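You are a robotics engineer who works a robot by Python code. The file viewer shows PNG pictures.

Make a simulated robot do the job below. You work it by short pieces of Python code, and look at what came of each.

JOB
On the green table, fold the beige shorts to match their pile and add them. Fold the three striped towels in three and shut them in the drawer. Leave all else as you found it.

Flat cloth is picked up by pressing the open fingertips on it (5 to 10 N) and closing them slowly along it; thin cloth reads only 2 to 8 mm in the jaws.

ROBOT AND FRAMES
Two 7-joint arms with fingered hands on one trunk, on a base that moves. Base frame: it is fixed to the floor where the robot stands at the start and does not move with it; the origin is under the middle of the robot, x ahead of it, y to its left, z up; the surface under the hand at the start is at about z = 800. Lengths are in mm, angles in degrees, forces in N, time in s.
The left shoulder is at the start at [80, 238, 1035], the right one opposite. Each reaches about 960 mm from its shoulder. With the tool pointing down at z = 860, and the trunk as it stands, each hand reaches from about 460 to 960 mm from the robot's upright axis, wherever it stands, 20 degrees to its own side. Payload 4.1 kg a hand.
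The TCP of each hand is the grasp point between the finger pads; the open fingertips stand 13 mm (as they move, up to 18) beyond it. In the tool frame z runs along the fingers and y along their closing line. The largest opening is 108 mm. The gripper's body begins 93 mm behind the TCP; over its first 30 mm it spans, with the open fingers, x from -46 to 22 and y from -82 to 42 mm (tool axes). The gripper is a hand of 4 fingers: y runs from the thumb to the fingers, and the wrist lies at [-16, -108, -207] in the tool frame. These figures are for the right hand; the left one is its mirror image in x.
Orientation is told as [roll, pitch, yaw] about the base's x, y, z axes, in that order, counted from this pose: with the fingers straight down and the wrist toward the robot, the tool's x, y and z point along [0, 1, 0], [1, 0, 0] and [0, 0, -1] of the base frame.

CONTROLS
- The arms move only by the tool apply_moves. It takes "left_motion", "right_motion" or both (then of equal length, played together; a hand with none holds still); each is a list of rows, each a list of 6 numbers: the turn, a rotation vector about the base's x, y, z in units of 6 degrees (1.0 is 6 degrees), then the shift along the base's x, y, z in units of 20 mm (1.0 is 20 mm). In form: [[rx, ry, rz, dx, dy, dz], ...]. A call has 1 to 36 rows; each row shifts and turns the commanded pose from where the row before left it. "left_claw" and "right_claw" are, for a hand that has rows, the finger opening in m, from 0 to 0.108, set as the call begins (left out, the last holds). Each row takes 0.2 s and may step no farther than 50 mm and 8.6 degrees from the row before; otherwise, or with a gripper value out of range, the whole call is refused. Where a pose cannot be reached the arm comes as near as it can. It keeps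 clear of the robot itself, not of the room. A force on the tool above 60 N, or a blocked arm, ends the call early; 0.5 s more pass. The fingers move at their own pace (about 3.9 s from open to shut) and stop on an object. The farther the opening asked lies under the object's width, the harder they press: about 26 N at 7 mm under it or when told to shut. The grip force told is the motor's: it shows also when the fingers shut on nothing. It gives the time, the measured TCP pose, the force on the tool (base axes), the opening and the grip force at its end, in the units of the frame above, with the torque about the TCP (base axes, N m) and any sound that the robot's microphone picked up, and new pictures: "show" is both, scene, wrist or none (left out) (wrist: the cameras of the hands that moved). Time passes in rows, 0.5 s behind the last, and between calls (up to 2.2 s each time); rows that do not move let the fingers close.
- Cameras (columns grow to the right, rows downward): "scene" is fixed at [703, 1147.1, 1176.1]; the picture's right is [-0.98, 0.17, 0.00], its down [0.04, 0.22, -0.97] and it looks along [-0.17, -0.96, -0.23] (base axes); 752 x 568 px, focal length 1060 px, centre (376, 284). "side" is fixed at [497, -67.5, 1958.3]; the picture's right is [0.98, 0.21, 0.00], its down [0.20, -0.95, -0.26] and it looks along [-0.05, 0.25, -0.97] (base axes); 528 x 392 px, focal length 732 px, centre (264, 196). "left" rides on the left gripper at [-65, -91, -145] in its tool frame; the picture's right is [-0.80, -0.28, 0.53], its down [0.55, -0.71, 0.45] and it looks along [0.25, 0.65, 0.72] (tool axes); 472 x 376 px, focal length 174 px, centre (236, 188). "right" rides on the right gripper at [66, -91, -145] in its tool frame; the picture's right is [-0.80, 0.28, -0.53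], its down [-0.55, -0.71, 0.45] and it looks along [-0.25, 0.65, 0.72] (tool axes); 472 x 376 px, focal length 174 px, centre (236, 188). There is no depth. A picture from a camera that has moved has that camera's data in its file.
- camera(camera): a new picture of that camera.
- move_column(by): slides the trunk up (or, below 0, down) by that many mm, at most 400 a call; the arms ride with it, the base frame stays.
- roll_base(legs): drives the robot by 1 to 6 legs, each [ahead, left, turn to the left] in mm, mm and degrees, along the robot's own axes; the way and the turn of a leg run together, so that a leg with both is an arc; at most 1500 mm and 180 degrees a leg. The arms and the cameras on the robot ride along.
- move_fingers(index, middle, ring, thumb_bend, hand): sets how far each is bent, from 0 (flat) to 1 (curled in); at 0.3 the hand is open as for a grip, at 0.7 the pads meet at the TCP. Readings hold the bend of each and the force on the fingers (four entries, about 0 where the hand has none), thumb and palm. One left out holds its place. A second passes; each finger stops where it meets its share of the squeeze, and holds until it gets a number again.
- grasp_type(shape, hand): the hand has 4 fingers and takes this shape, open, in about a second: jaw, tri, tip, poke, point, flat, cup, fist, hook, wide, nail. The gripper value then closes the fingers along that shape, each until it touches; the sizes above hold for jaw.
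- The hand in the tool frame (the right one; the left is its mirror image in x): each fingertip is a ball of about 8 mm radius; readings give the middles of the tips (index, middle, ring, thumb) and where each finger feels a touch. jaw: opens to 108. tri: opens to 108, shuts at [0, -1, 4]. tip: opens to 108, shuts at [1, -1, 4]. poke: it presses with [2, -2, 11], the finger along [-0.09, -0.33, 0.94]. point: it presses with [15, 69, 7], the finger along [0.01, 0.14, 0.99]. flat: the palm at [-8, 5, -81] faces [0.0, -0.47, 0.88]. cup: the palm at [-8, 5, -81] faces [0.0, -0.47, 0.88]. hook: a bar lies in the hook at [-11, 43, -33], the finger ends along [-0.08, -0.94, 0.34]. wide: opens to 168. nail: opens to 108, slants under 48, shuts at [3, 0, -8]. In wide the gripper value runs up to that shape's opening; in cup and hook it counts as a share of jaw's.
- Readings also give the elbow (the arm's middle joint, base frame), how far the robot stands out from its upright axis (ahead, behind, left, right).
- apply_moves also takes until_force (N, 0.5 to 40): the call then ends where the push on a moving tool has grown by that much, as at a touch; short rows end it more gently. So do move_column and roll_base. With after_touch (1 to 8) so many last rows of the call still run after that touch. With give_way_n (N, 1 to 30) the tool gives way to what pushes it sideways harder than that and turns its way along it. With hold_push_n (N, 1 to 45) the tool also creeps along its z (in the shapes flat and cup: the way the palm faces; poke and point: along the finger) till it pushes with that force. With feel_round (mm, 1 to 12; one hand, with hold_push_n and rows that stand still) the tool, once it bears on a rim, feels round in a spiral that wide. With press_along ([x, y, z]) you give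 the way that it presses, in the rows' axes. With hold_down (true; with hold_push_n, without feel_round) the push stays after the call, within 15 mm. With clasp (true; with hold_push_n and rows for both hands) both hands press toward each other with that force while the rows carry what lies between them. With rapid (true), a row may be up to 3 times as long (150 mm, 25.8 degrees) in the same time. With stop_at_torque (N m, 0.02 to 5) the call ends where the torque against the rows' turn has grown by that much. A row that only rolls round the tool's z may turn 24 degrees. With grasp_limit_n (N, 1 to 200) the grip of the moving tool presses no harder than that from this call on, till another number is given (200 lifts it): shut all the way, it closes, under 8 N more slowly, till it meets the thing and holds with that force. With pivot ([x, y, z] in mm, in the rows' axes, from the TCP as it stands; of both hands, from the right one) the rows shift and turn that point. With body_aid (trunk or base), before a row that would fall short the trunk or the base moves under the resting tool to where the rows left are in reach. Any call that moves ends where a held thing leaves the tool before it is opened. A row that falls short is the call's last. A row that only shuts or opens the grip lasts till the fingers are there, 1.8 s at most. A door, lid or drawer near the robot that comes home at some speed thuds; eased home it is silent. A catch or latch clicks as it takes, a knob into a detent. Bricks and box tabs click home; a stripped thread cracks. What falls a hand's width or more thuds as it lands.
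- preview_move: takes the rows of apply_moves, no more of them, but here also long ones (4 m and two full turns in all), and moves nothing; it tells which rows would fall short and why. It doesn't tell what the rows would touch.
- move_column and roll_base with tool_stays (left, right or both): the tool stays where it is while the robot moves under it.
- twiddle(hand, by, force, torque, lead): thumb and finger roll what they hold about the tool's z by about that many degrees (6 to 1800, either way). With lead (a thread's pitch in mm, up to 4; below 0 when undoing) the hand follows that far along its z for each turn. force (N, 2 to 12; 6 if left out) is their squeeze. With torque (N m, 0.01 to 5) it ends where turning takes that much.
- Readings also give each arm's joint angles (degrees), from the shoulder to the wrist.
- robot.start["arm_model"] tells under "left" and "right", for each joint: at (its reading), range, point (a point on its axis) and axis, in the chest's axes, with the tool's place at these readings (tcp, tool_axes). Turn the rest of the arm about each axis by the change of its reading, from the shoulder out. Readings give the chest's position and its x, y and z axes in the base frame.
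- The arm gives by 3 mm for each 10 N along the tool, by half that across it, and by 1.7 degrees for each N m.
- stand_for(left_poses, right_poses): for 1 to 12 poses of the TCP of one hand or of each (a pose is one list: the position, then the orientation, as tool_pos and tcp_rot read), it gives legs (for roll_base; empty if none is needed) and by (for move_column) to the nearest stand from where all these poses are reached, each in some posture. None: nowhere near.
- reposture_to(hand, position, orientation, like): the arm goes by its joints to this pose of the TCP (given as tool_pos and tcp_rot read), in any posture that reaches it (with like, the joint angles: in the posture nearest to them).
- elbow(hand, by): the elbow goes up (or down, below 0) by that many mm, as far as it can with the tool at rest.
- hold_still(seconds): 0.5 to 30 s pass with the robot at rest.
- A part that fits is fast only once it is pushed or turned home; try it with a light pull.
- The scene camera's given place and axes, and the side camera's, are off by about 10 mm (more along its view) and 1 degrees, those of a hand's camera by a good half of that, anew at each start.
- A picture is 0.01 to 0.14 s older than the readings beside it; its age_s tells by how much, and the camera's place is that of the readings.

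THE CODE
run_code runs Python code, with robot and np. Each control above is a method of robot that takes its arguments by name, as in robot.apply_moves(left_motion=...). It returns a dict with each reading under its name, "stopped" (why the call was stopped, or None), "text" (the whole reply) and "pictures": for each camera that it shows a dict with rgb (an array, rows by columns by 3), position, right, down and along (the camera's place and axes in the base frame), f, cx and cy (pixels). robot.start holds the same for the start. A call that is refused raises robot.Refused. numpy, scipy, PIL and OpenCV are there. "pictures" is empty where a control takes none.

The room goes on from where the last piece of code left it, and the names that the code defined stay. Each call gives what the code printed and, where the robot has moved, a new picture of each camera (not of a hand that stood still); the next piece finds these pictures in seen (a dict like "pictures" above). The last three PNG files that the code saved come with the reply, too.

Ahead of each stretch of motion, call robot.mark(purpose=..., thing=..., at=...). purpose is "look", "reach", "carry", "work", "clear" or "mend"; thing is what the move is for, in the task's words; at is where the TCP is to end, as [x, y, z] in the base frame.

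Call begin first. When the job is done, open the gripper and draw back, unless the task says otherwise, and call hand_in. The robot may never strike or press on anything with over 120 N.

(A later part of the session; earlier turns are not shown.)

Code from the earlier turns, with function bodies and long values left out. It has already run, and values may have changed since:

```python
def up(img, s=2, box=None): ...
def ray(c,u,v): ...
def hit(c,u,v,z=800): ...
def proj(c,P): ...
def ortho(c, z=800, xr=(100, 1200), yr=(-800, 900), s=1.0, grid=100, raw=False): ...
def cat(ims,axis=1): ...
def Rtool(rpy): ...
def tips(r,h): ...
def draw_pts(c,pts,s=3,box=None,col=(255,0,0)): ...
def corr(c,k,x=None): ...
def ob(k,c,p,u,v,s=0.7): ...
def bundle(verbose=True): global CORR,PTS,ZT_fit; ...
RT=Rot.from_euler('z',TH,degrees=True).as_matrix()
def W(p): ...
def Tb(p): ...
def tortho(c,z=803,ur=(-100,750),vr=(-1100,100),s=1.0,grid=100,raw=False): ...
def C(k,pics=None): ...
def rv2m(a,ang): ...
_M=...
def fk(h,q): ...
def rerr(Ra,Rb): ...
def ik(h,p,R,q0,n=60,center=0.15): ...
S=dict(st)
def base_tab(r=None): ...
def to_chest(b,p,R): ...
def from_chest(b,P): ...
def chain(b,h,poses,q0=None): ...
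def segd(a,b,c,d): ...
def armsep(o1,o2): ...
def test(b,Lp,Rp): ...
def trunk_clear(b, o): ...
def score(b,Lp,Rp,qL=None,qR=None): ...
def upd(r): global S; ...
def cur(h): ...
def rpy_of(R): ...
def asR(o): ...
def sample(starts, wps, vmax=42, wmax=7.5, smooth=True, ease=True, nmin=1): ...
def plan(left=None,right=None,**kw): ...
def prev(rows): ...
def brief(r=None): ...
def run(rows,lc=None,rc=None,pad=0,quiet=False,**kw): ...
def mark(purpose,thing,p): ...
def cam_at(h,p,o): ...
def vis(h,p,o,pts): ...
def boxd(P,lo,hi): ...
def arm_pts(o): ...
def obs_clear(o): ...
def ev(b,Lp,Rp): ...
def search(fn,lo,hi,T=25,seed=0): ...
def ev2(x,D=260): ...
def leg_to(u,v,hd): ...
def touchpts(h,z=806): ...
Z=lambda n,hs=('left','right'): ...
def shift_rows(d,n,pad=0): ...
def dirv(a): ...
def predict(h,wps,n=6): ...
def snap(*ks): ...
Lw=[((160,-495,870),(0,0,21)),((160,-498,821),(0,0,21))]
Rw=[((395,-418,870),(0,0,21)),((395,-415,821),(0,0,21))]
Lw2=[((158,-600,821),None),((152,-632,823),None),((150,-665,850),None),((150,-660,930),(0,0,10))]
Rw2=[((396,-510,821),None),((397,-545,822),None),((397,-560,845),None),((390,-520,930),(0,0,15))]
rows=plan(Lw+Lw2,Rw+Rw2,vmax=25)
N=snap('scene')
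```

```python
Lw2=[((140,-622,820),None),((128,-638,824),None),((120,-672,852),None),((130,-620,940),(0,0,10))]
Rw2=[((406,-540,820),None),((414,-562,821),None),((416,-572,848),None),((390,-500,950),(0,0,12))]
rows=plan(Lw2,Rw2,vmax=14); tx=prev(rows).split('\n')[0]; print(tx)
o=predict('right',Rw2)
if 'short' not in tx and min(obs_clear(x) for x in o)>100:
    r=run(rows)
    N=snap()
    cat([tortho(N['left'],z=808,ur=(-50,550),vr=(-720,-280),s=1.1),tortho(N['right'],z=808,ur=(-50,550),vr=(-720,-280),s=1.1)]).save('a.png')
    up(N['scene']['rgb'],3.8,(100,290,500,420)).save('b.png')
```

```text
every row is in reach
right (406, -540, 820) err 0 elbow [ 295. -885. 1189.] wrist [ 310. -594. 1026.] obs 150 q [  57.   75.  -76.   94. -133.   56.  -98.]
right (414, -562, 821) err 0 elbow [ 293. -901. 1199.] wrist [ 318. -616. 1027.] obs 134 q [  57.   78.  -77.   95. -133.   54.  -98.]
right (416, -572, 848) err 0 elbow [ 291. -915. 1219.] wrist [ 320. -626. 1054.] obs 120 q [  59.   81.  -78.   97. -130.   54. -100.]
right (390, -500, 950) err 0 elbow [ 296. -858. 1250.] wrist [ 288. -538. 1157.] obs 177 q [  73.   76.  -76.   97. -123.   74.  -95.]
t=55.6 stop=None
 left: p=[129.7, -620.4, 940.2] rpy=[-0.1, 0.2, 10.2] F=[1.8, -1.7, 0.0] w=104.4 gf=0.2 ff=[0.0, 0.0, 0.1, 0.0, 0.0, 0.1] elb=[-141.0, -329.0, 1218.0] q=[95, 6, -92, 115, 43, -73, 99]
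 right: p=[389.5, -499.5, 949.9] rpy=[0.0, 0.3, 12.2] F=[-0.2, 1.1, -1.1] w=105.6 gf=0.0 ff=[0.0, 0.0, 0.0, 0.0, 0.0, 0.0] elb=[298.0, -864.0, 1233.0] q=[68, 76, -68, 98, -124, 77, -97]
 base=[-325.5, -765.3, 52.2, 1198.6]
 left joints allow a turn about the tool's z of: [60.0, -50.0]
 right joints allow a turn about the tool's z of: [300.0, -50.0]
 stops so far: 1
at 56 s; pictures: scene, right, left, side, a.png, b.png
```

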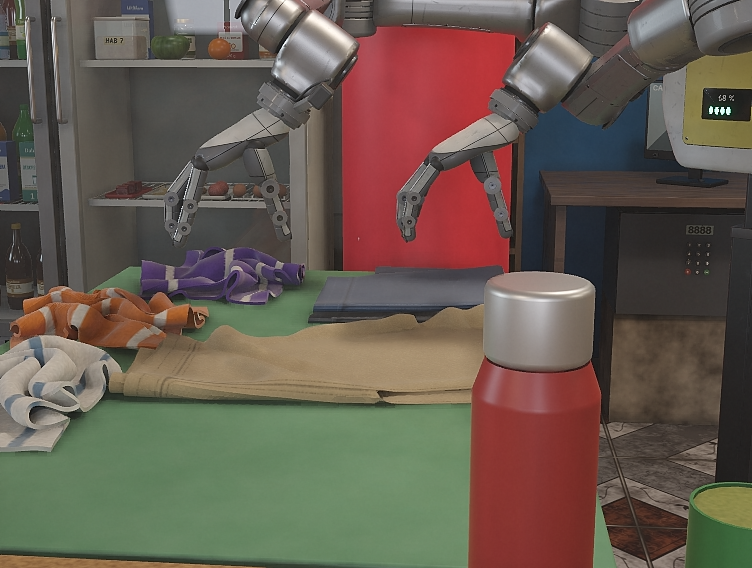

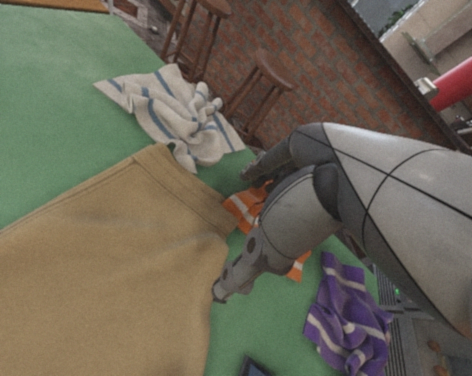

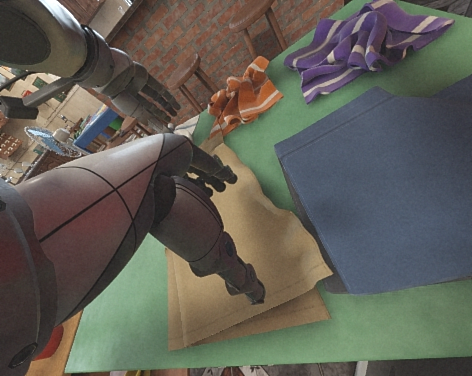

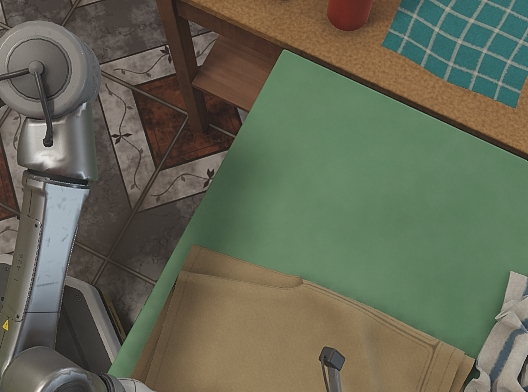

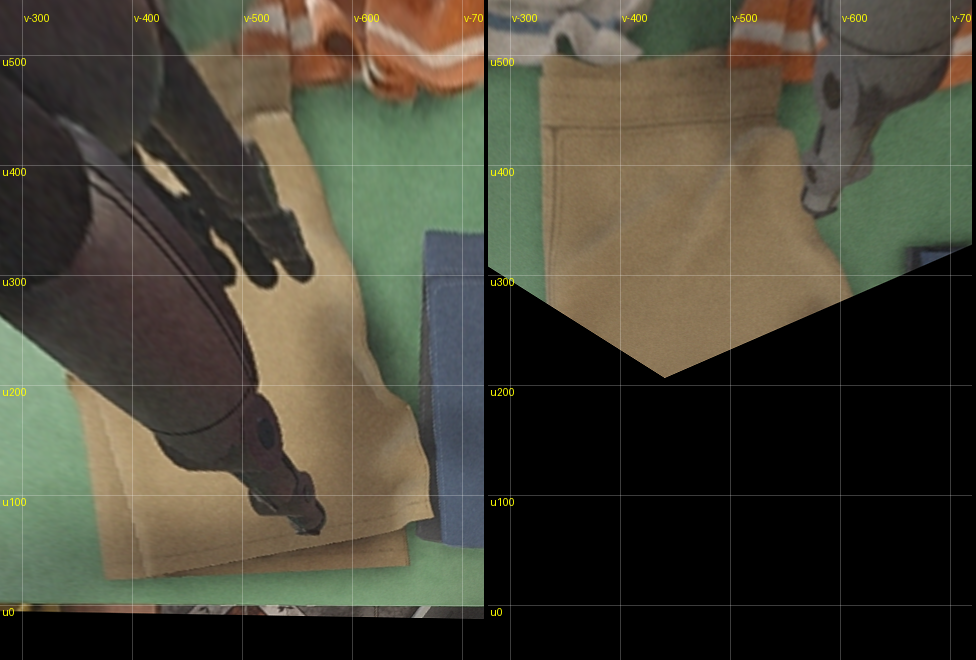

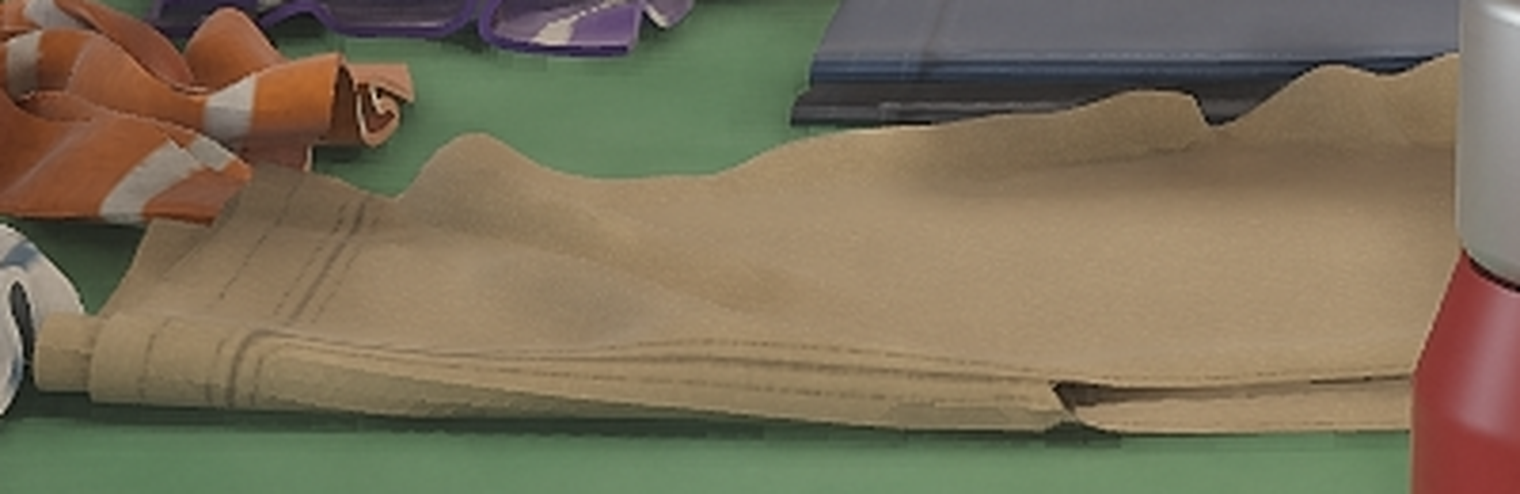

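```python
Lw=[((112,-590,870),(0,0,10)),((110,-585,823),(0,0,10))]
Rw=[((445,-470,870),(0,0,10)),((450,-465,823),(0,0,10))]
rows=plan(Lw,Rw,vmax=12); print(len(rows['left']),prev(rows).split('\n')[0])
mark('work','smooth the upper half of the beige shorts',(68,-575,817))
r=run(rows,lc=14,rc=14,pad=1,quiet=True)
r=run(Z(5),hold_push_n=4)
r=run({'left':shift_rows((-40,8,0),8,1),'right':shift_rows((36,8,0),8,1)},hold_push_n=4)
N=snap('scene')
up(N['scene']['rgb'],3.8,(100,290,500,420)).save('b.png')
```

```text
15 every row is in reach
t=60.4 stop=None
 left: p=[110.6, -585.0, 822.0] rpy=[-0.1, -0.2, 10.2] F=[1.4, -1.2, 3.5] w=13.4 gf=0.0 ff=[0.0, 0.1, 0.1, 0.0, 0.0, 0.1] elb=[-168.0, -310.0, 1134.0] q=[82, 6, -104, 110, 27, -68, 100]
 right: p=[450.4, -465.2, 818.9] rpy=[-0.1, -0.2, 9.8] F=[0.4, -0.8, 4.1] w=12.4 gf=0.1 ff=[0.1, 0.0, 0.1, 0.1, 0.1, 0.0] elb=[294.0, -804.0, 1158.0] q=[61, 62, -72, 75, -132, 64, -98]
 base=[-325.5, -765.3, 52.2, 1200.5]
 left_mean force: [1.15, -1.3, 3.3]
 right_mean force: [0.12, -0.05, 2.16]
 left joints allow a turn about the tool's z of: [80.0, -80.0]
 right joints allow a turn about the tool's z of: [90.0, -40.0]
 stops so far: 1
t=62.9 stop=None
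 left: p=[69.7, -576.9, 818.6] rpy=[-0.2, -0.3, 10.2] F=[3.2, 0.1, 3.0] w=13.4 gf=0.0 ff=[0.0, 0.0, 0.0, 0.0, 0.0, 0.0] elb=[-189.0, -290.0, 1125.0] q=[80, 10, -106, 117, 23, -71, 102]
 right: p=[485.1, -456.6, 818.0] rpy=[0.0, 0.0, 9.8] F=[-2.5, 0.1, 5.2] w=9.6 gf=0.5 ff=[0.0, 0.0, 0.0, 0.0, 0.1, 0.0] elb=[291.0, -790.0, 1152.0] q=[61, 60, -71, 66, -129, 60, -105]
 base=[-325.5, -765.3, 52.2, 1200.5]
 left joints allow a turn about the tool's z of: [100.0, -90.0]
 right joints allow a turn about the tool's z of: [70.0, -40.0]
 stops so far: 1
at 63 s; pictures: scene, right, left, side, b.png
```

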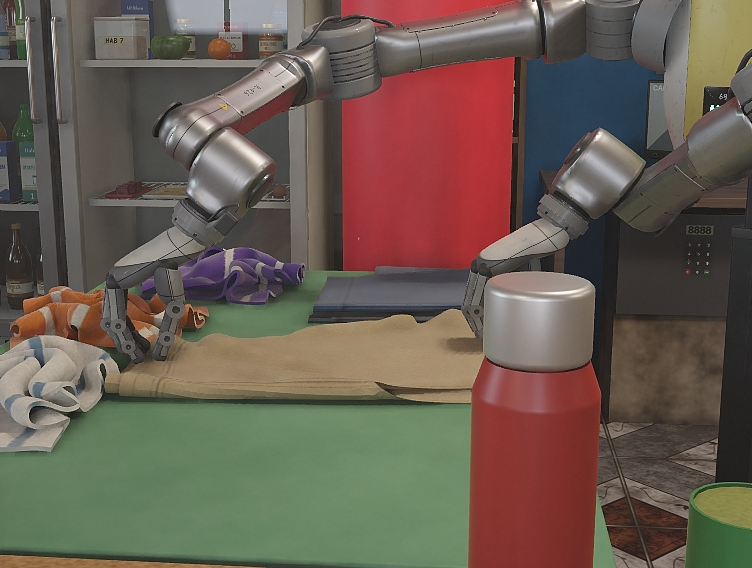

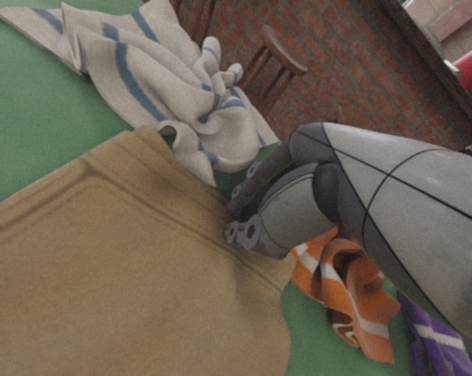

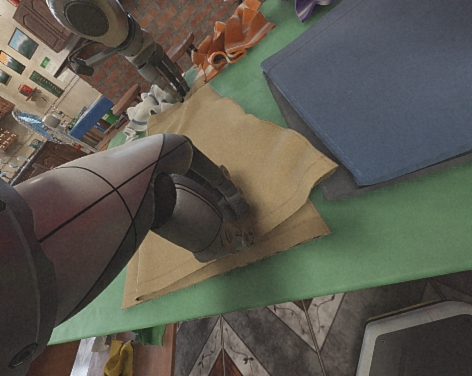

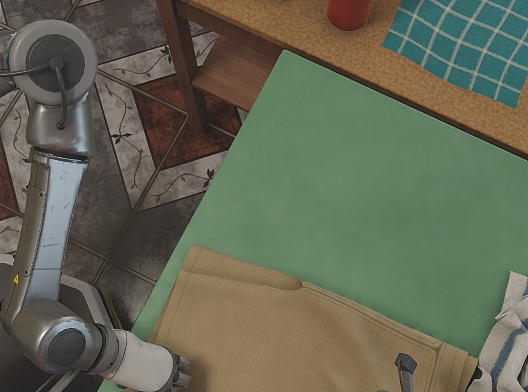

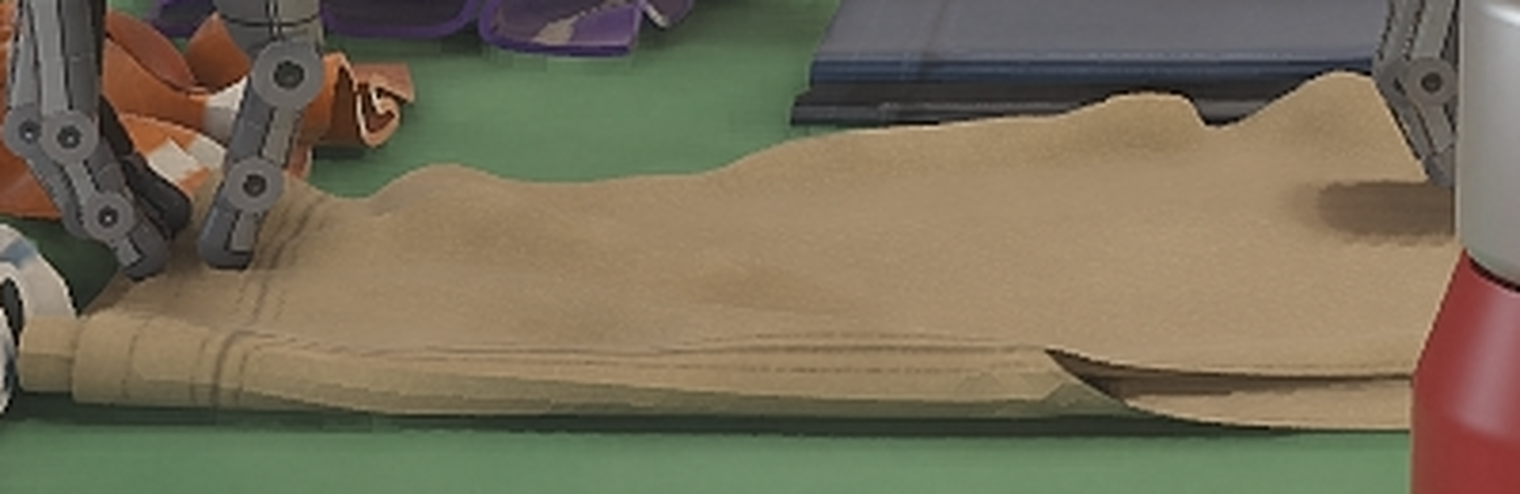

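```python
cat([tortho(C('left'),z=806,ur=(-30,550),vr=(-720,-280),s=1.1),tortho(C('right'),z=806,ur=(-30,550),vr=(-720,-280),s=1.1),tortho(C('side'),z=806,ur=(-30,550),vr=(-720,-280),s=1.1)]).save('a.png')
```

```text
at 63 s; pictures: a.png
```

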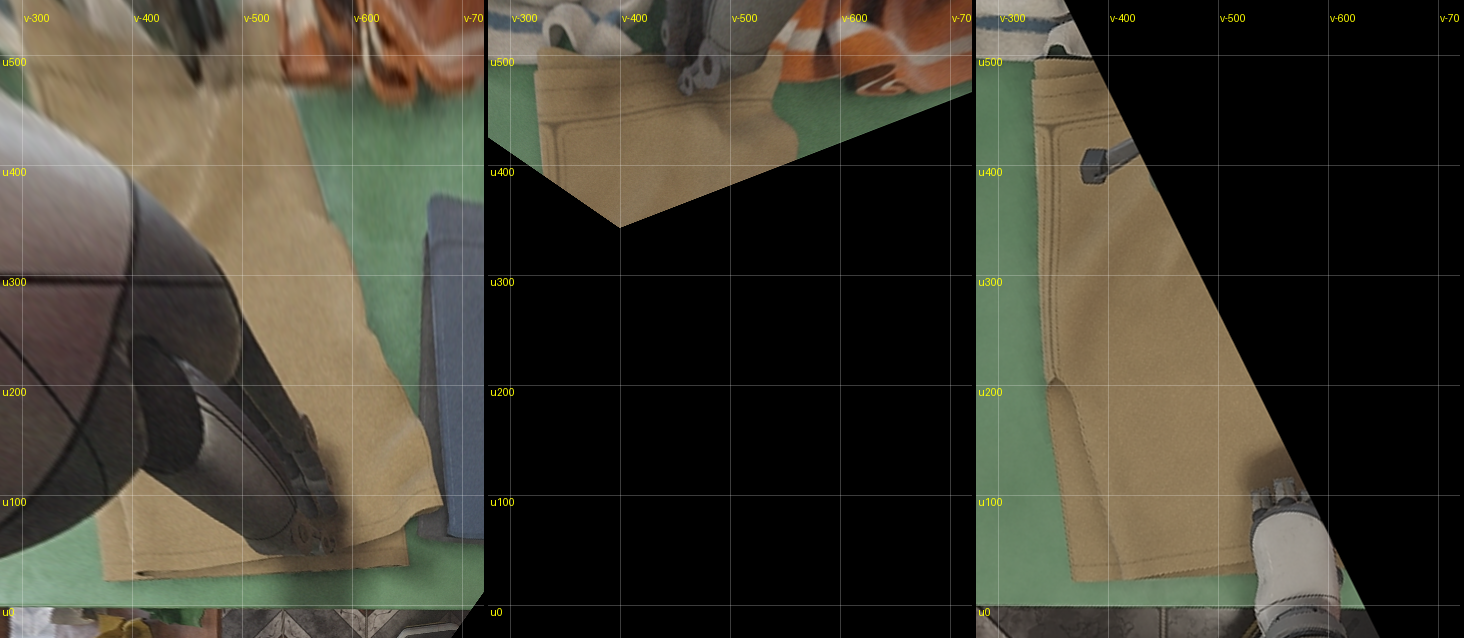

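```python
def ik(h,p,R,q0,n=60,center=0.15,elb=None):
    m=_M[h]; q=np.array(q0,float); mid=m['rg'].mean(1); hw=(m['rg'][:,1]-m['rg'][:,0])/2
    for it in range(n):
        t,Rt,pts,axs=fk(h,q)
        e=np.r_[(p-t)/300,rerr(R,Rt)]
        J=np.vstack([np.cross(axs,t-pts).T/300,axs.T])
        Ji=J.T@np.linalg.inv(J@J.T+2e-3*np.eye(6))
        x=(q-mid)/hw; g=-center*x**5
        if elb is not None:
            g=g*3; g[:3]+=0.6*np.cross(axs[:3],pts[3]-pts[:3])@np.array(elb)/385
        dq=Ji@e+(np.eye(7)-Ji@J)@(g*(it<n-12))
        dq*=min(1,0.4/(np.abs(dq).max()+1e-9))
        q=np.clip(q+np.degrees(dq),m['rg'][:,0]+2,m['rg'][:,1]-2)
    t,Rt,pts,axs=fk(h,q)
    fe=pts[4]+axs[4]*((pts[5]-pts[4])@axs[4])
    return q,np.linalg.norm(p-t)+np.degrees(np.linalg.norm(rerr(R,Rt)))*3,np.vstack([pts,fe])
def chain(b,h,poses,q0=None,elb=None):
    q=np.array(q0 if q0 is not None else S[h+'_joint angles']); out=[]
    for p,rpy in poses:
        pc,Rc=to_chest(b,p,asR(rpy)); q,e,pts=ik(h,pc,Rc,q,elb=elb)
        out.append((q.copy(),e,from_chest(b,pts),np.array(p,float)))
    return out
def arm_pts(o):
    t=np.linspace(0,1,7)[:,None]; p=o[2]
    return np.vstack([p[1]+(p[3]-p[1])*t,p[3]+(p[4]-p[3])*t,p[4]+(p[7]-p[4])*t,p[5]+(o[3]-p[5])*t[:4]])
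def armsep(o1,o2):
    A=arm_pts(o1)[3:]; B=arm_pts(o2)[3:]; return np.linalg.norm(A[:,None]-B[None],axis=2).min()
def seq(yl,yr):
    L=[((230,-392,816),(0,0,yl)),((250,-400,1110),(0,0,yl)),((335,-720,1115),(0,0,yl-3)),((200,-722,975),(0,-15,yl-3)),((62,-724,862),(0,-30,yl-3))]
    R=[((246,-588,816),(0,0,yr)),((262,-596,1110),(0,0,yr)),((335,-917,1115),(0,0,yr-3)),((200,-919,975),(0,-15,yr-3)),((62,-921,862),(0,-30,yr-3))]
    return L,R
qL0=np.array([50,40,-40,100,50,-80,40.]); qR0=np.array([50,30,-30,100,-70,90,-50.])
def ev3(x,eR=(0,0.0,-1),show=False):
    Lp,Rp=seq(x[4],x[5]); L=chain(x[:4],'left',Lp,qL0,(0,1,-.3)); R=chain(x[:4],'right',Rp,qR0,eR)
    e=max(o[1] for o in L+R)
    mg=min(np.min(np.minimum(o[0]-_M[h]['rg'][:,0],_M[h]['rg'][:,1]-o[0])) for h,X in(('left',L),('right',R)) for o in X)
    el=min(o[0][3] for o in L+R); sep=min(armsep(a,c) for a,c in zip(L,R)); oc=min(obs_clear(o) for o in L+R)
    if show:
        for a,c in zip(L,R): print(a[0].round(),c[0].round(),c[2][3].round(),c[2][7].round(),round(armsep(a,c)),round(obs_clear(c)))
    return min(mg/8,(el-15)/20,(sep-120)/35,(oc-65)/25)-e/5-0.004*(abs(x[4])+abs(x[5])),(round(e),round(mg),round(el),round(sep),round(oc))
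r3=search(ev3,(-520,-750,-25,1150,-35,-10),(-330,-450,20,1430,0,15),T=50)
print(ev3(r3[0][1],show=True))
```

```text
-0.16 [-390. -450.  -24. 1253.   -0.  -10.] (0, 4, 44, 195, 62)
-0.16 [-3.870e+02 -4.520e+02 -2.400e+01  1.255e+03 -1.000e+00 -1.000e+01] (0, 5, 47, 197, 62)
-0.16 [-391. -455.  -23. 1255.   -2.  -10.] (0, 5, 47, 198, 62)
-0.16 [-390. -462.  -25. 1235.   -2.  -10.] (0, 5, 44, 198, 62)
[ 26.  58. -61. 121.  12. -80.  96.] [  58.   10.  -60.   71. -155.   68. -125.] [ -99. -820. 1066.] [ 172. -629. 1055.] 204 237
[ 59.  77. -53. 137.  55. -95.  95.] [  78.   14.  -42.   78. -139.   93. -133.] [ -49. -836. 1208.] [ 183. -643. 1346.] 203 205
[ 86.  32. -72.  84.  54. -90.  90.] [  80.   33.  -44.   44. -120.   69. -168.] [ -99. -934. 1256.] [ 222. -973. 1330.] 204 62
[  63.   21.  -74.  103.   15. -108.  103.] [  39.   39.  -22.   94. -146.   66. -157.] [-265. -988. 1050.] [  44. -961. 1167.] 200 67
[  23.   -2.  -68.   90.  -48. -101.   85.] [   4.   37.  -10.  111. -158.   39. -163.] [-466. -924.  947.] [-141. -955. 1005.] 195 133
(np.float64(-0.15940152377806868), (0, 4, 44, 195, 62))
at 63 s; pictures: none, as the robot has not moved
```

```python
def ev3(x,show=False):
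    Lp,Rp=seq(x[4],x[5]); aR,aL=np.radians(x[6]),np.radians(x[7])
    L=chain(x[:4],'left',Lp,qL0,(0,np.cos(aL),np.sin(aL))); R=chain(x[:4],'right',Rp,np.array([80,50,-70,80,-125,70,-100.]),(0,-np.cos(aR),np.sin(aR)))
    e=max(o[1] for o in L+R)
    mg=min(np.min(np.minimum(o[0]-_M[h]['rg'][:,0],_M[h]['rg'][:,1]-o[0])) for h,X in(('left',L),('right',R)) for o in X)
    el=min(o[0][3] for o in L+R); sep=min(armsep(a,c) for a,c in zip(L,R)); oc=min(obs_clear(o) for o in L+R)
    if show:
        for a,c in zip(L,R): print(a[0].round(),c[0].round(),c[2][3].round(),c[2][7].round(),round(armsep(a,c)),round(obs_clear(c)))
    return min(mg/8,(el-15)/20,(sep-120)/35,(oc-65)/25)-e/5-0.004*(abs(x[4])+abs(x[5])),(round(e),round(mg),round(el),round(sep),round(oc))
r3=search(ev3,(-520,-700,-45,1100,-40,-25,0,-60),(-330,-350,10,1430,0,10,100,40),T=80)
print(ev3(r3[0][1],show=True))
```

```text
0.68 [-397. -546.  -29. 1143.  -28.  -25.   97.   16.] (0, 7, 34, 159, 88)
0.67 [-400. -555.  -30. 1155.  -28.  -25.   96.   15.] (0, 7, 33, 160, 87)
0.66 [-391. -547.  -29. 1142.  -25.  -25.   98.   13.] (0, 7, 36, 153, 87)
0.64 [-400. -547.  -29. 1140.  -27.  -25.   99.   17.] (0, 7, 32, 158, 90)
[ 19.  98. -59. 132.  21. -39.  83.] [ 113.  -10. -119.   54.  -88.   49.  -88.] [ -51. -741. 1221.] [ 189. -577. 1062.] 211 298
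[ 56. 115. -44. 134.  89. -58.  48.] [ 133.    4. -111.   52.  -63.   62. -114.] [-105. -760. 1379.] [ 189. -609. 1353.] 211 295
[101.  64. -85. 103.  76. -67.  65.] [ 113.   22. -108.   34.  -69.   60. -146.] [ -97. -926. 1311.] [ 232. -942. 1344.] 212 88
[ 83.  62. -91. 135.  29. -78. 103.] [ 127.   30. -131.   94. -118.   39.  -68.] [-153. -938. 1396.] [  97. -855. 1195.] 209 129
[  41.   36.  -85.  137.  -25. -105.   89.] [ 118.   17. -140.  126. -156.   81.  -15.] [ -90. -898. 1317.] [ -84. -790. 1003.] 159 156
(np.float64(0.6820742189688977), (0, 7, 34, 159, 88))
at 63 s; pictures: none, as the robot has not moved
```

```python
def seq(yl,yr,ro):
    L=[((230,-392,816),(0,0,yl)),((335,-720,1115),(ro,0,yl-3)),((200,-722,975),(ro*.7,-15,yl-3)),((62,-724,862),(0,-30,yl-3))]
    R=[((246,-588,816),(0,0,yr)),((335,-917,1115),(ro,0,yr-3)),((200,-919,975),(ro*.7,-15,yr-3)),((62,-921,862),(0,-30,yr-3))]
    return L,R
def ev3(x,qR,show=False):
    Lp,Rp=seq(x[4],x[5],x[8]); aR,aL=np.radians(x[6]),np.radians(x[7])
    L=chain(x[:4],'left',Lp,qL0,(0,np.cos(aL),np.sin(aL))); R=chain(x[:4],'right',Rp,qR,(0,-np.cos(aR),np.sin(aR)))
    e=max(o[1] for o in L+R)
    mg=min(np.min(np.minimum(o[0]-_M[h]['rg'][:,0],_M[h]['rg'][:,1]-o[0])) for h,X in(('left',L),('right',R)) for o in X)
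    el=min(o[0][3] for o in L+R); sep=min(armsep(a,c) for a,c in zip(L,R)); oc=min(obs_clear(o) for o in L+R)
    if show:
        for a,c in zip(L,R): print(a[0].round(),c[0].round(),c[2][3].round(),c[2][7].round(),round(armsep(a,c)),round(obs_clear(c)))
    return min(mg/8,(el-15)/20,(sep-120)/35,(oc-65)/25)-e/5-0.004*(abs(x[4])+abs(x[5])+abs(x[8])),(round(e),round(mg),round(el),round(sep),round(oc))
np.set_printoptions(suppress=True,linewidth=200)
for qR in([60,30,-40,90,-130,70,-110.],[40,30,-30,100,50,-70,50.]):
    r3=search(lambda x:ev3(x,np.array(qR)),(-520,-700,-30,1100,-30,-25,-100,-70,-25),(-330,-400,25,1430,0,10,100,30,0),T=55)
    print(ev3(r3[0][1],np.array(qR),show=True))
```

```text
1.08 [-373. -406.  -18. 1157.   -9.  -17.  -80.   -7.  -10.] (0, 10, 51, 195, 96)
1.06 [-361. -400.  -19. 1157.   -9.  -17.  -79.  -10.  -10.] (0, 10, 53, 194, 97)
1.06 [-359. -400.  -20. 1162.   -9.  -17.  -79.   -9.  -10.] (0, 10, 52, 194, 98)
1.05 [-364. -404.  -18. 1154.   -9.  -17.  -82.   -8.  -10.] (0, 9, 53, 195, 96)
[ 49.  57. -73. 128.  25. -84.  94.] [  55.   23.  -48.   91. -154.   88. -122.] [ -74. -828.  979.] [ 170. -618. 1056.] 205 220
[100.  26. -75.  76.  67. -76.  83.] [  87.   46.  -51.   51. -122.   80. -162.] [ -76. -911. 1228.] [ 235. -923. 1344.] 201 99
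[ 82.  20. -80. 105.  31. -94. 109.] [  41.   52.  -15.  104. -147.   82. -150.] [-226. -983. 1015.] [  53. -914. 1179.] 196 96
[  36.   -9.  -72.   94.  -38. -104.   76.] [  -2.   41.    9.  124. -154.   54. -159.] [-442. -904.  872.] [-141. -929. 1009.] 195 144
(np.float64(1.082631568976978), (0, 10, 51, 195, 96))
2.18 [-330. -400.  -22. 1421.  -29.   -4.  -37.   22.   -5.] (0, 26, 69, 202, 123)
2.17 [-330. -402.  -22. 1417.  -30.   -4.  -38.   23.   -5.] (0, 27, 70, 202, 123)
2.17 [-330. -401.  -24. 1397.  -29.   -4.  -39.   27.   -4.] (0, 29, 72, 201, 123)
2.17 [-339. -406.  -25. 1400.  -30.   -4.  -39.    4.   -4.] (0, 30, 68, 201, 123)
[ 34.  50. -91.  97.  -8. -47. 100.] [ 34.  11. -70.  69.   3. -50.  63.] [-149. -755. 1112.] [  93. -564.  988.] 234 317
[ 83.  29. -94.  86.  48. -53.  87.] [ 54.  37. -45.  77.  42. -65.  26.] [-111. -917. 1275.] [ 212. -844. 1301.] 202 124
[ 58.  19. -95.  92.   1. -69. 106.] [ 23.  44. -43.  96.  13. -40.  42.] [-295. -933. 1169.] [  22. -855. 1110.] 227 123
[ 27.   3. -90.  71. -44. -71. 106.] [ -6.  33. -24.  85. -20.  -1.  50.] [-442. -824. 1092.] [-150. -870.  941.] 245 123
(np.float64(2.1784366092498746), (0, 26, 69, 202, 123))
at 63 s; pictures: none, as the robot has not moved
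```

```python
for x in [(-345,-405,-22,1400,-18,0,-39,20,0),(-345,-405,-22,1400,-22,0,-39,20,-4)]: print(ev3(np.array(x,float),np.array([40,30,-30,100,50,-70,50.])))
Lw=[((72,-575,860),None),((140,-450,935),(0,0,0)),((205,-345,940),(0,0,-15))]
Rw=[((484,-457,860),None),((420,-490,945),(0,0,5)),((320,-560,955),(0,0,0))]
rows=plan(Lw,Rw,vmax=32); tx=prev(rows).split('\n')[0]; print(tx)
o=predict('right',Rw)
if 'short' not in tx and min(obs_clear(x) for x in o)>95:
    mark('reach','beige shorts, cross-fold line',(246,-588,816))
    r=run(rows,lc=52,rc=52,quiet=True)
    l=leg_to(-345,-405,-22); print(l)
    r=upd(robot.roll_base(legs=[l],tool_stays='both')); brief(r)
```

```text
(np.float64(1.6285960179818988), (0, 22, 70, 196, 108))
(np.float64(1.9786375290794003), (0, 24, 71, 200, 117))
every row is in reach
right (484, -457, 860) err 0 elbow [ 294. -790. 1186.] wrist [ 380. -491. 1067.] obs 206 q [  67.   62.  -77.   68. -124.   61. -105.]
right (420, -490, 945) err 0 elbow [ 297. -833. 1251.] wrist [ 314. -516. 1152.] obs 199 q [  76.   72.  -80.   89. -121.   74.  -93.]
right (320, -560, 955) err 0 elbow [ 291. -878. 1278.] wrist [ 212. -576. 1162.] obs 157 q [  78.   80.  -83.  113. -121.   85.  -73.]
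[80.6, 378.9, -74.2]
t=76.0 stop=None
 left: p=[205.8, -346.0, 939.4] rpy=[0.0, -0.1, -15.1] F=[0.1, 0.2, 0.8] w=49.6 gf=0.0 ff=[0.0, 0.0, 0.0, 0.1, 0.1, 0.0] elb=[36.0, 10.0, 1272.0] q=[82, 74, -105, 138, 31, -61, 99]
 right: p=[322.7, -560.3, 953.1] rpy=[-0.0, -0.3, 0.1] F=[0.7, -0.2, -0.3] w=50.2 gf=0.1 ff=[0.0, 0.1, 0.0, 0.0, 0.1, 0.1] elb=[30.0, -856.0, 1199.0] q=[82, 33, -71, 81, -125, 69, -120]
 base=[-372.9, -464.9, -10.0, 1200.2]
 stops so far: 1
 cut short: leg 1
at 76 s; pictures: scene, right, left, side
```

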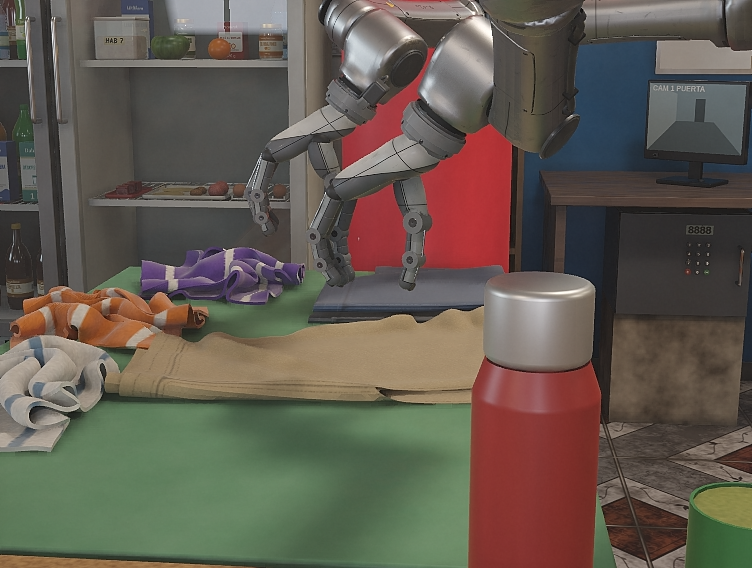

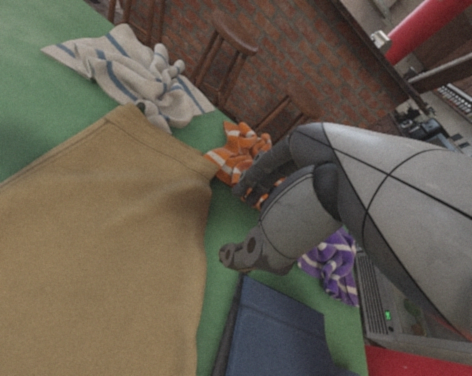

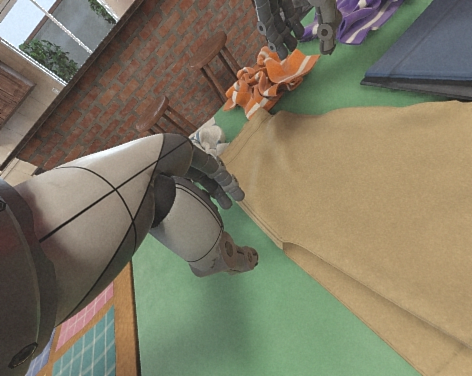

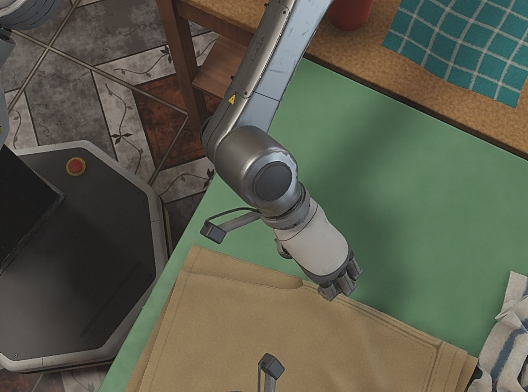

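```python
b=base_tab()
for z in(1330,1400):
    for yl,yr,ro in[(-20,0,0),(-22,-4,-8)]:
        print(z,yl,yr,ro,ev3(np.array([b[0],b[1],b[2],z,yl,yr,-60,20,ro],float),np.array([40,30,-30,100,50,-70,50.])))
cr=C('right'); print('cam',Tb(cr['position']).round())
for u,v in[(366,345),(470,361)]:
    d=RT.T@ray(cr,u,v); p=Tb(cr['position']); print([(p+d*(vv-p[1])/d[1]).round().tolist() for vv in(-1045,-1190)])
cat([tortho(C('right'),z=826,ur=(100,560),vr=(-1060,-560),s=1.2,grid=50),tortho(C('left'),z=808,ur=(0,560),vr=(-800,-280),s=1.2,grid=50)]).save('a.png')
```

```text
1330 -20 0 0 (np.float64(1.2239874785582794), (0, 26, 78, 200, 98))
1330 -22 -4 -8 (np.float64(1.815144712302776), (0, 27, 80, 188, 114))
1400 -20 0 0 (np.float64(1.6205633716195618), (0, 24, 72, 199, 108))
1400 -22 -4 -8 (np.float64(1.794235720398841), (0, 25, 72, 188, 124))
cam [ 231. -498. 1089.]
[[322.0, -1045.0, 794.0], [346.0, -1190.0, 716.0]]
[[328.0, -1045.0, 958.0], [353.0, -1190.0, 924.0]]
at 76 s; pictures: a.png
```

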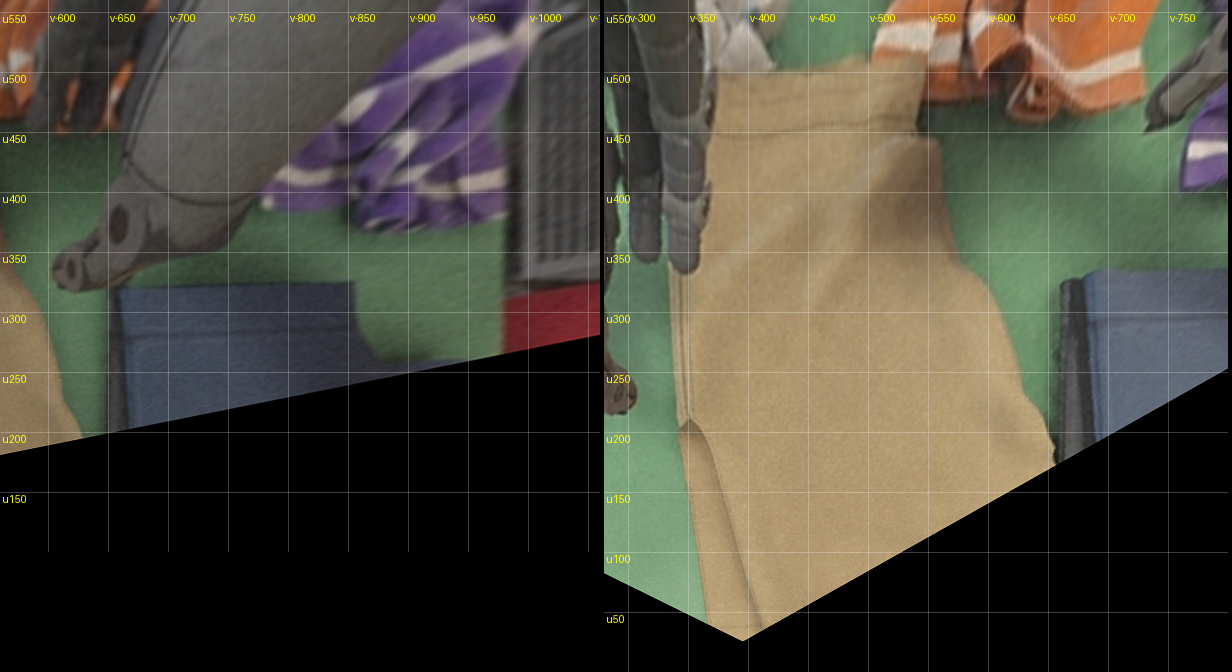

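```python
r=upd(robot.move_column(by=185,tool_stays='both')); brief(r)
def armnow(h):
    q=np.array(S[h+'_joint angles']); t,Rt,pts,axs=fk(h,q); fe=pts[4]+axs[4]*((pts[5]-pts[4])@axs[4]); b=base_tab()
    return (q,0,from_chest(b,np.vstack([pts,fe])),from_chest(b,t))
def armq(h,q,b=None):
    t,Rt,pts,axs=fk(h,q); fe=pts[4]+axs[4]*((pts[5]-pts[4])@axs[4]); b=base_tab() if b is None else b
    return (q,0,from_chest(b,np.vstack([pts,fe])),from_chest(b,t))
tgt=((250,-590,900),(0,0,-2))
o=chain(base_tab(),'right',[tgt],np.array([34,11,-70,69,3,-50,63.]),(0,-.5,-.87))[0]; qn=o[0]; print(qn.round(),o[1],o[2][3].round())
q0=np.array(S['right_joint angles'])
for t in np.linspace(0,1,7):
    a=armq('right',q0+(qn-q0)*t); print(a[3].round(),round(armsep(a,armnow('left'))),round(obs_clear(a)))
```

```text
t=79.3 stop=None
 left: p=[206.0, -346.1, 938.3] rpy=[0.0, 0.0, -15.2] F=[-1.7, -2.3, 0.9] w=49.6 gf=0.0 ff=[0.1, 0.0, 0.0, 0.1, 0.1, 0.0] elb=[54.0, -17.0, 1324.0] q=[62, 61, -108, 119, 7, -56, 108]
 right: p=[322.5, -560.0, 952.0] rpy=[0.0, -0.2, 0.1] F=[-0.4, -1.3, 0.5] w=50.2 gf=0.1 ff=[0.0, 0.1, 0.0, 0.0, 0.0, 0.1] elb=[21.0, -827.0, 1279.0] q=[69, 24, -77, 70, -138, 55, -117]
 base=[-372.9, -464.9, -10.0, 1383.6]
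 stops so far: 1
[ 30.  12. -49.  88.   3. -72.  51.] 6.616881574684476e-13 [-138. -788. 1066.]
[ 320. -562.  958.] 268 206
[ 261. -392. 1013.] 165 210
[ 271. -337. 1137.] 161 215
[ 334. -401. 1203.] 216 224
[ 378. -509. 1151.] 241 238
[ 350. -581. 1023.] 237 258
[ 250. -590.  900.] 241 283
at 79 s; pictures: scene, side
```

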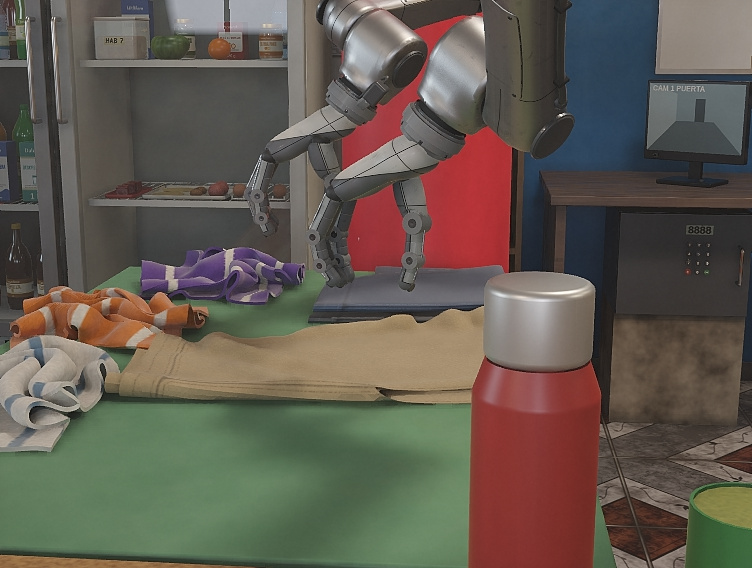

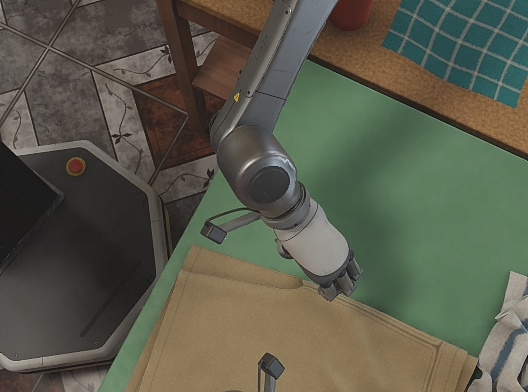

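```python
def repost(h,p,o,like=None):
    R=RT@asR(o); kw=dict(hand=h,position=W(p).round(1).tolist(),orientation=rpy_of(R).round(1).tolist())
    if like is not None: kw['like']=[float(round(a,1)) for a in like]
    return upd(robot.reposture_to(**kw))
mark('reach','beige shorts, outer edge at the cross-fold line',(246,-588,816))
try:
    r=repost('right',(250,-592,905),(0,0,-2),qn); brief(r)
except robot.Refused as e: print('refused',e)
```

```text
t=83.5 stop=None
 left: p=[206.1, -346.2, 939.0] rpy=[0.0, -0.1, -15.1] F=[-1.3, -0.5, 0.8] w=49.6 gf=0.0 ff=[0.0, 0.1, 0.0, 0.0, 0.0, 0.1] elb=[55.0, -17.0, 1324.0] q=[62, 61, -108, 119, 7, -56, 108]
 right: p=[249.7, -592.5, 905.3] rpy=[-0.1, -0.1, -2.0] F=[-0.0, 0.1, 0.2] w=50.4 gf=0.1 ff=[0.0, 0.0, 0.1, 0.1, 0.0, 0.1] elb=[-144.0, -786.0, 1063.0] q=[29, 12, -47, 90, 2, -73, 49]
 base=[-372.9, -464.9, -10.0, 1385.2]
 stops so far: 1
at 84 s; pictures: scene, right, side
```

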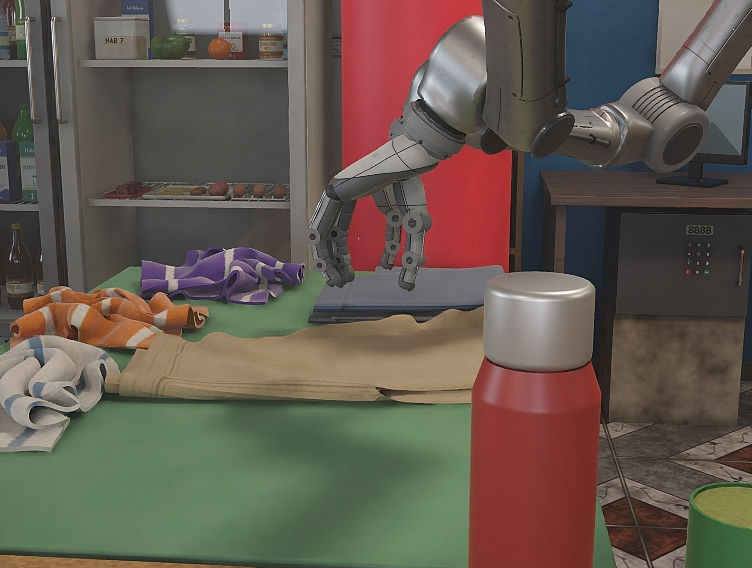

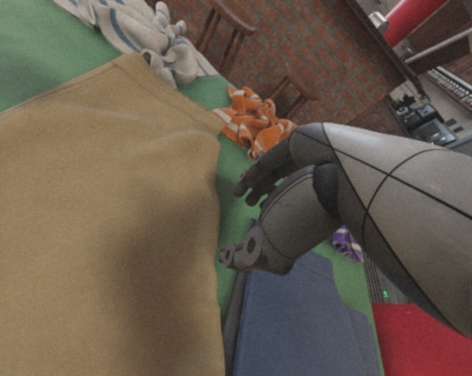

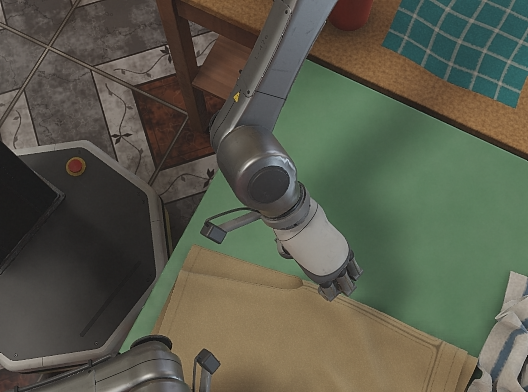

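```python
La=[((228,-388,870),(0,0,-18)),((231,-394,824),(0,0,-18))]
Ra=[((244,-586,865),(0,0,0)),((243,-585,824),(0,0,0))]
Lb=[((231,-394,1000),None),((260,-450,1125),None),((340,-718,1125),(-6,0,-21)),((200,-720,975),(-4,-15,-21)),((62,-722,862),(0,-30,-21))]
Rb=[((243,-585,1000),None),((268,-641,1125),None),((340,-909,1125),(-6,0,-3)),((200,-911,975),(-4,-15,-3)),((62,-913,862),(0,-30,-3))]
rows=plan(La+Lb,Ra+Rb,vmax=45); print(len(rows['left']))
def prevlong(L,R):
    # long rows: straight pieces between waypoints
    out={}
    for h,w in(('left',L),('right',R)):
        if not w: continue
        p0,Rp=cur(h); rr=[]
        for p,o in w:
            R1=Rp if o is None else asR(o); p=np.array(p,float)
            rr.append(np.r_[RT@np.degrees(rerr(R1,Rp))/6,RT@(p-p0)/20]); p0,Rp=p,R1
        out[h]=np.array(rr)
    return '\n'.join(l for l in prev(out).split('\n') if 'fingertips' not in l)
tx=prevlong(La+Lb,Ra+Rb); print(tx)
o=predict('right',Ra+Rb)
if 'short' not in tx:
    mark('reach','beige shorts, cross-fold line',(243,-585,817))
    r=run(plan(La,Ra,vmax=22),lc=60,rc=60,quiet=True)
    r=run(Z(8),hold_push_n=8)
```

```text
33
every row is in reach
right (244, -586, 865) err 0 elbow [-149. -785. 1060.] wrist [ 136. -602. 1072.] obs 291 q [ 28.  12. -51.  84.   1. -66.  51.]
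right (243, -585, 824) err 0 elbow [-151. -779. 1058.] wrist [ 135. -601. 1031.] obs 298 q [ 28.  11. -53.  77.  -0. -60.  53.]
right (243, -585, 1000) err 0 elbow [-108. -808. 1093.] wrist [ 135. -601. 1207.] obs 251 q [ 35.  15. -48. 101.   9. -86.  50.]
right (268, -641, 1125) err 0 elbow [ -58. -855. 1161.] wrist [ 160. -657. 1332.] obs 189 q [ 46.  23. -40. 108.  24. -96.  49.]
right (340, -909, 1125) err 0 elbow [ -88. -964. 1233.] wrist [ 232. -898. 1333.] obs 88 q [ 48.  43. -34.  87.  39. -76.  28.]
right (200, -911, 975) err 0 elbow [-287. -982. 1118.] wrist [  42. -904. 1148.] obs 127 q [ 12.  45. -29. 107.  11. -51.  40.]
right (62, -913, 862) err 0 elbow [-462. -878. 1059.] wrist [-136. -919.  987.] obs 125 q [-17.  30. -16. 100. -13. -11.  40.]
t=88.1 stop=None
 left: p=[231.7, -396.1, 816.7] rpy=[0.1, -0.1, -18.0] F=[-2.0, 1.3, 6.1] w=59.2 gf=0.0 ff=[0.1, 0.1, 0.0, 0.0, 0.1, 0.0] elb=[61.0, -86.0, 1229.0] q=[53, 45, -106, 94, 2, -46, 109]
 right: p=[243.5, -584.5, 816.1] rpy=[-0.0, -0.1, 0.0] F=[-0.7, -1.1, 6.6] w=60.0 gf=0.1 ff=[0.0, 0.1, 0.0, 0.0, 0.1, 0.0] elb=[-153.0, -780.0, 1057.0] q=[28, 11, -54, 77, -1, -59, 54]
 base=[-372.9, -464.9, -10.0, 1385.0]
 left_mean force: [-1.03, 0.88, 3.34]
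 right_mean force: [-0.41, -0.6, 5.36]
 left joints allow a turn about the tool's z of: [270.0, -70.0]
 right joints allow a turn about the tool's z of: [50.0, -110.0]
 stops so far: 1
at 88 s; pictures: scene, right, left, side
```

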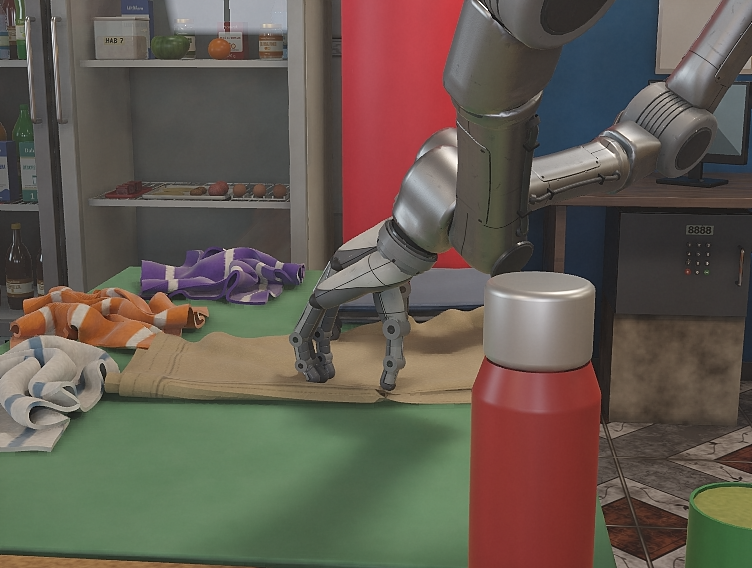

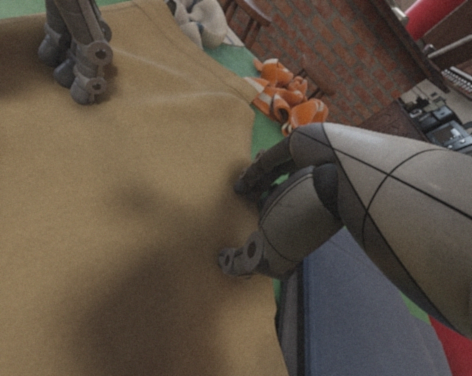

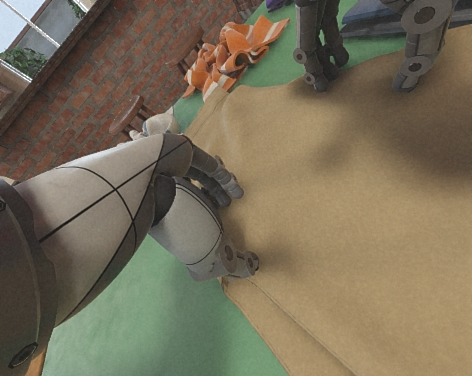

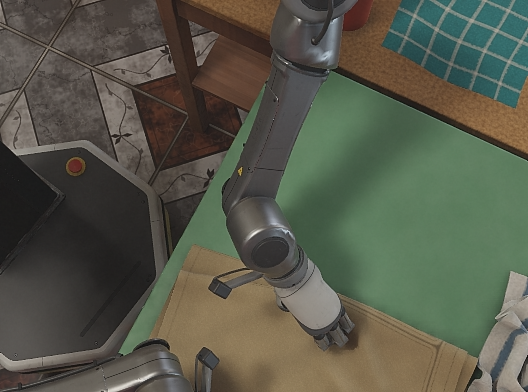

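```python
mark('work','pinch the beige shorts across',(243,-585,817))
r=run(Z(14),lc=0,rc=0,hold_push_n=8)
mark('carry','beige shorts to their pile',(62,-913,862))
pl,_=cur('left'); pr,_=cur('right')
r=run(plan([((pl[0],pl[1]+2,935),None)],[((pr[0],pr[1]-2,935),None)],vmax=18))
```

```text
t=94.2 stop=None
 left: p=[232.4, -398.0, 817.7] rpy=[-0.0, -0.1, -18.1] F=[-2.1, -1.0, 9.3] w=0.0 gf=25.8 ff=[0.1, 0.0, 0.0, 0.1, 0.0, 0.0] elb=[62.0, -88.0, 1229.0] q=[53, 45, -106, 94, 2, -46, 108]
 right: p=[243.2, -583.6, 817.7] rpy=[0.1, 0.1, 0.0] F=[0.8, 1.3, 7.7] w=0.0 gf=26.3 ff=[0.1, 0.0, 0.0, 0.1, 0.0, 0.0] elb=[-152.0, -779.0, 1057.0] q=[28, 11, -54, 77, 0, -59, 54]
 base=[-372.9, -464.9, -10.0, 1385.1]
 left_mean force: [-1.14, -0.84, 8.15]
 right_mean force: [0.18, 1.49, 8.2]
 left joints allow a turn about the tool's z of: [270.0, -70.0]
 right joints allow a turn about the tool's z of: [50.0, -110.0]
 stops so far: 1
t=96.2 stop=None
 left: p=[231.5, -394.6, 931.9] rpy=[-0.1, 0.0, -18.0] F=[-0.3, -6.8, -0.3] w=0.0 gf=25.2 ff=[0.0, 0.0, 0.0, 0.0, 0.0, 0.1] elb=[77.0, -56.0, 1310.0] q=[63, 54, -106, 113, 12, -54, 104]
 right: p=[242.7, -585.0, 930.9] rpy=[0.1, 0.2, 0.0] F=[-1.1, 5.6, -2.2] w=0.0 gf=26.0 ff=[0.0, 0.0, 0.0, 0.0, 0.1, 0.0] elb=[-135.0, -802.0, 1073.0] q=[31, 15, -50, 95, 5, -77, 51]
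 base=[-372.9, -464.9, -10.0, 1385.1]
 left joints allow a turn about the tool's z of: [270.0, -70.0]
 right joints allow a turn about the tool's z of: [50.0, -150.0]
 stops so far: 1
at 96 s; pictures: scene, right, left, side
```

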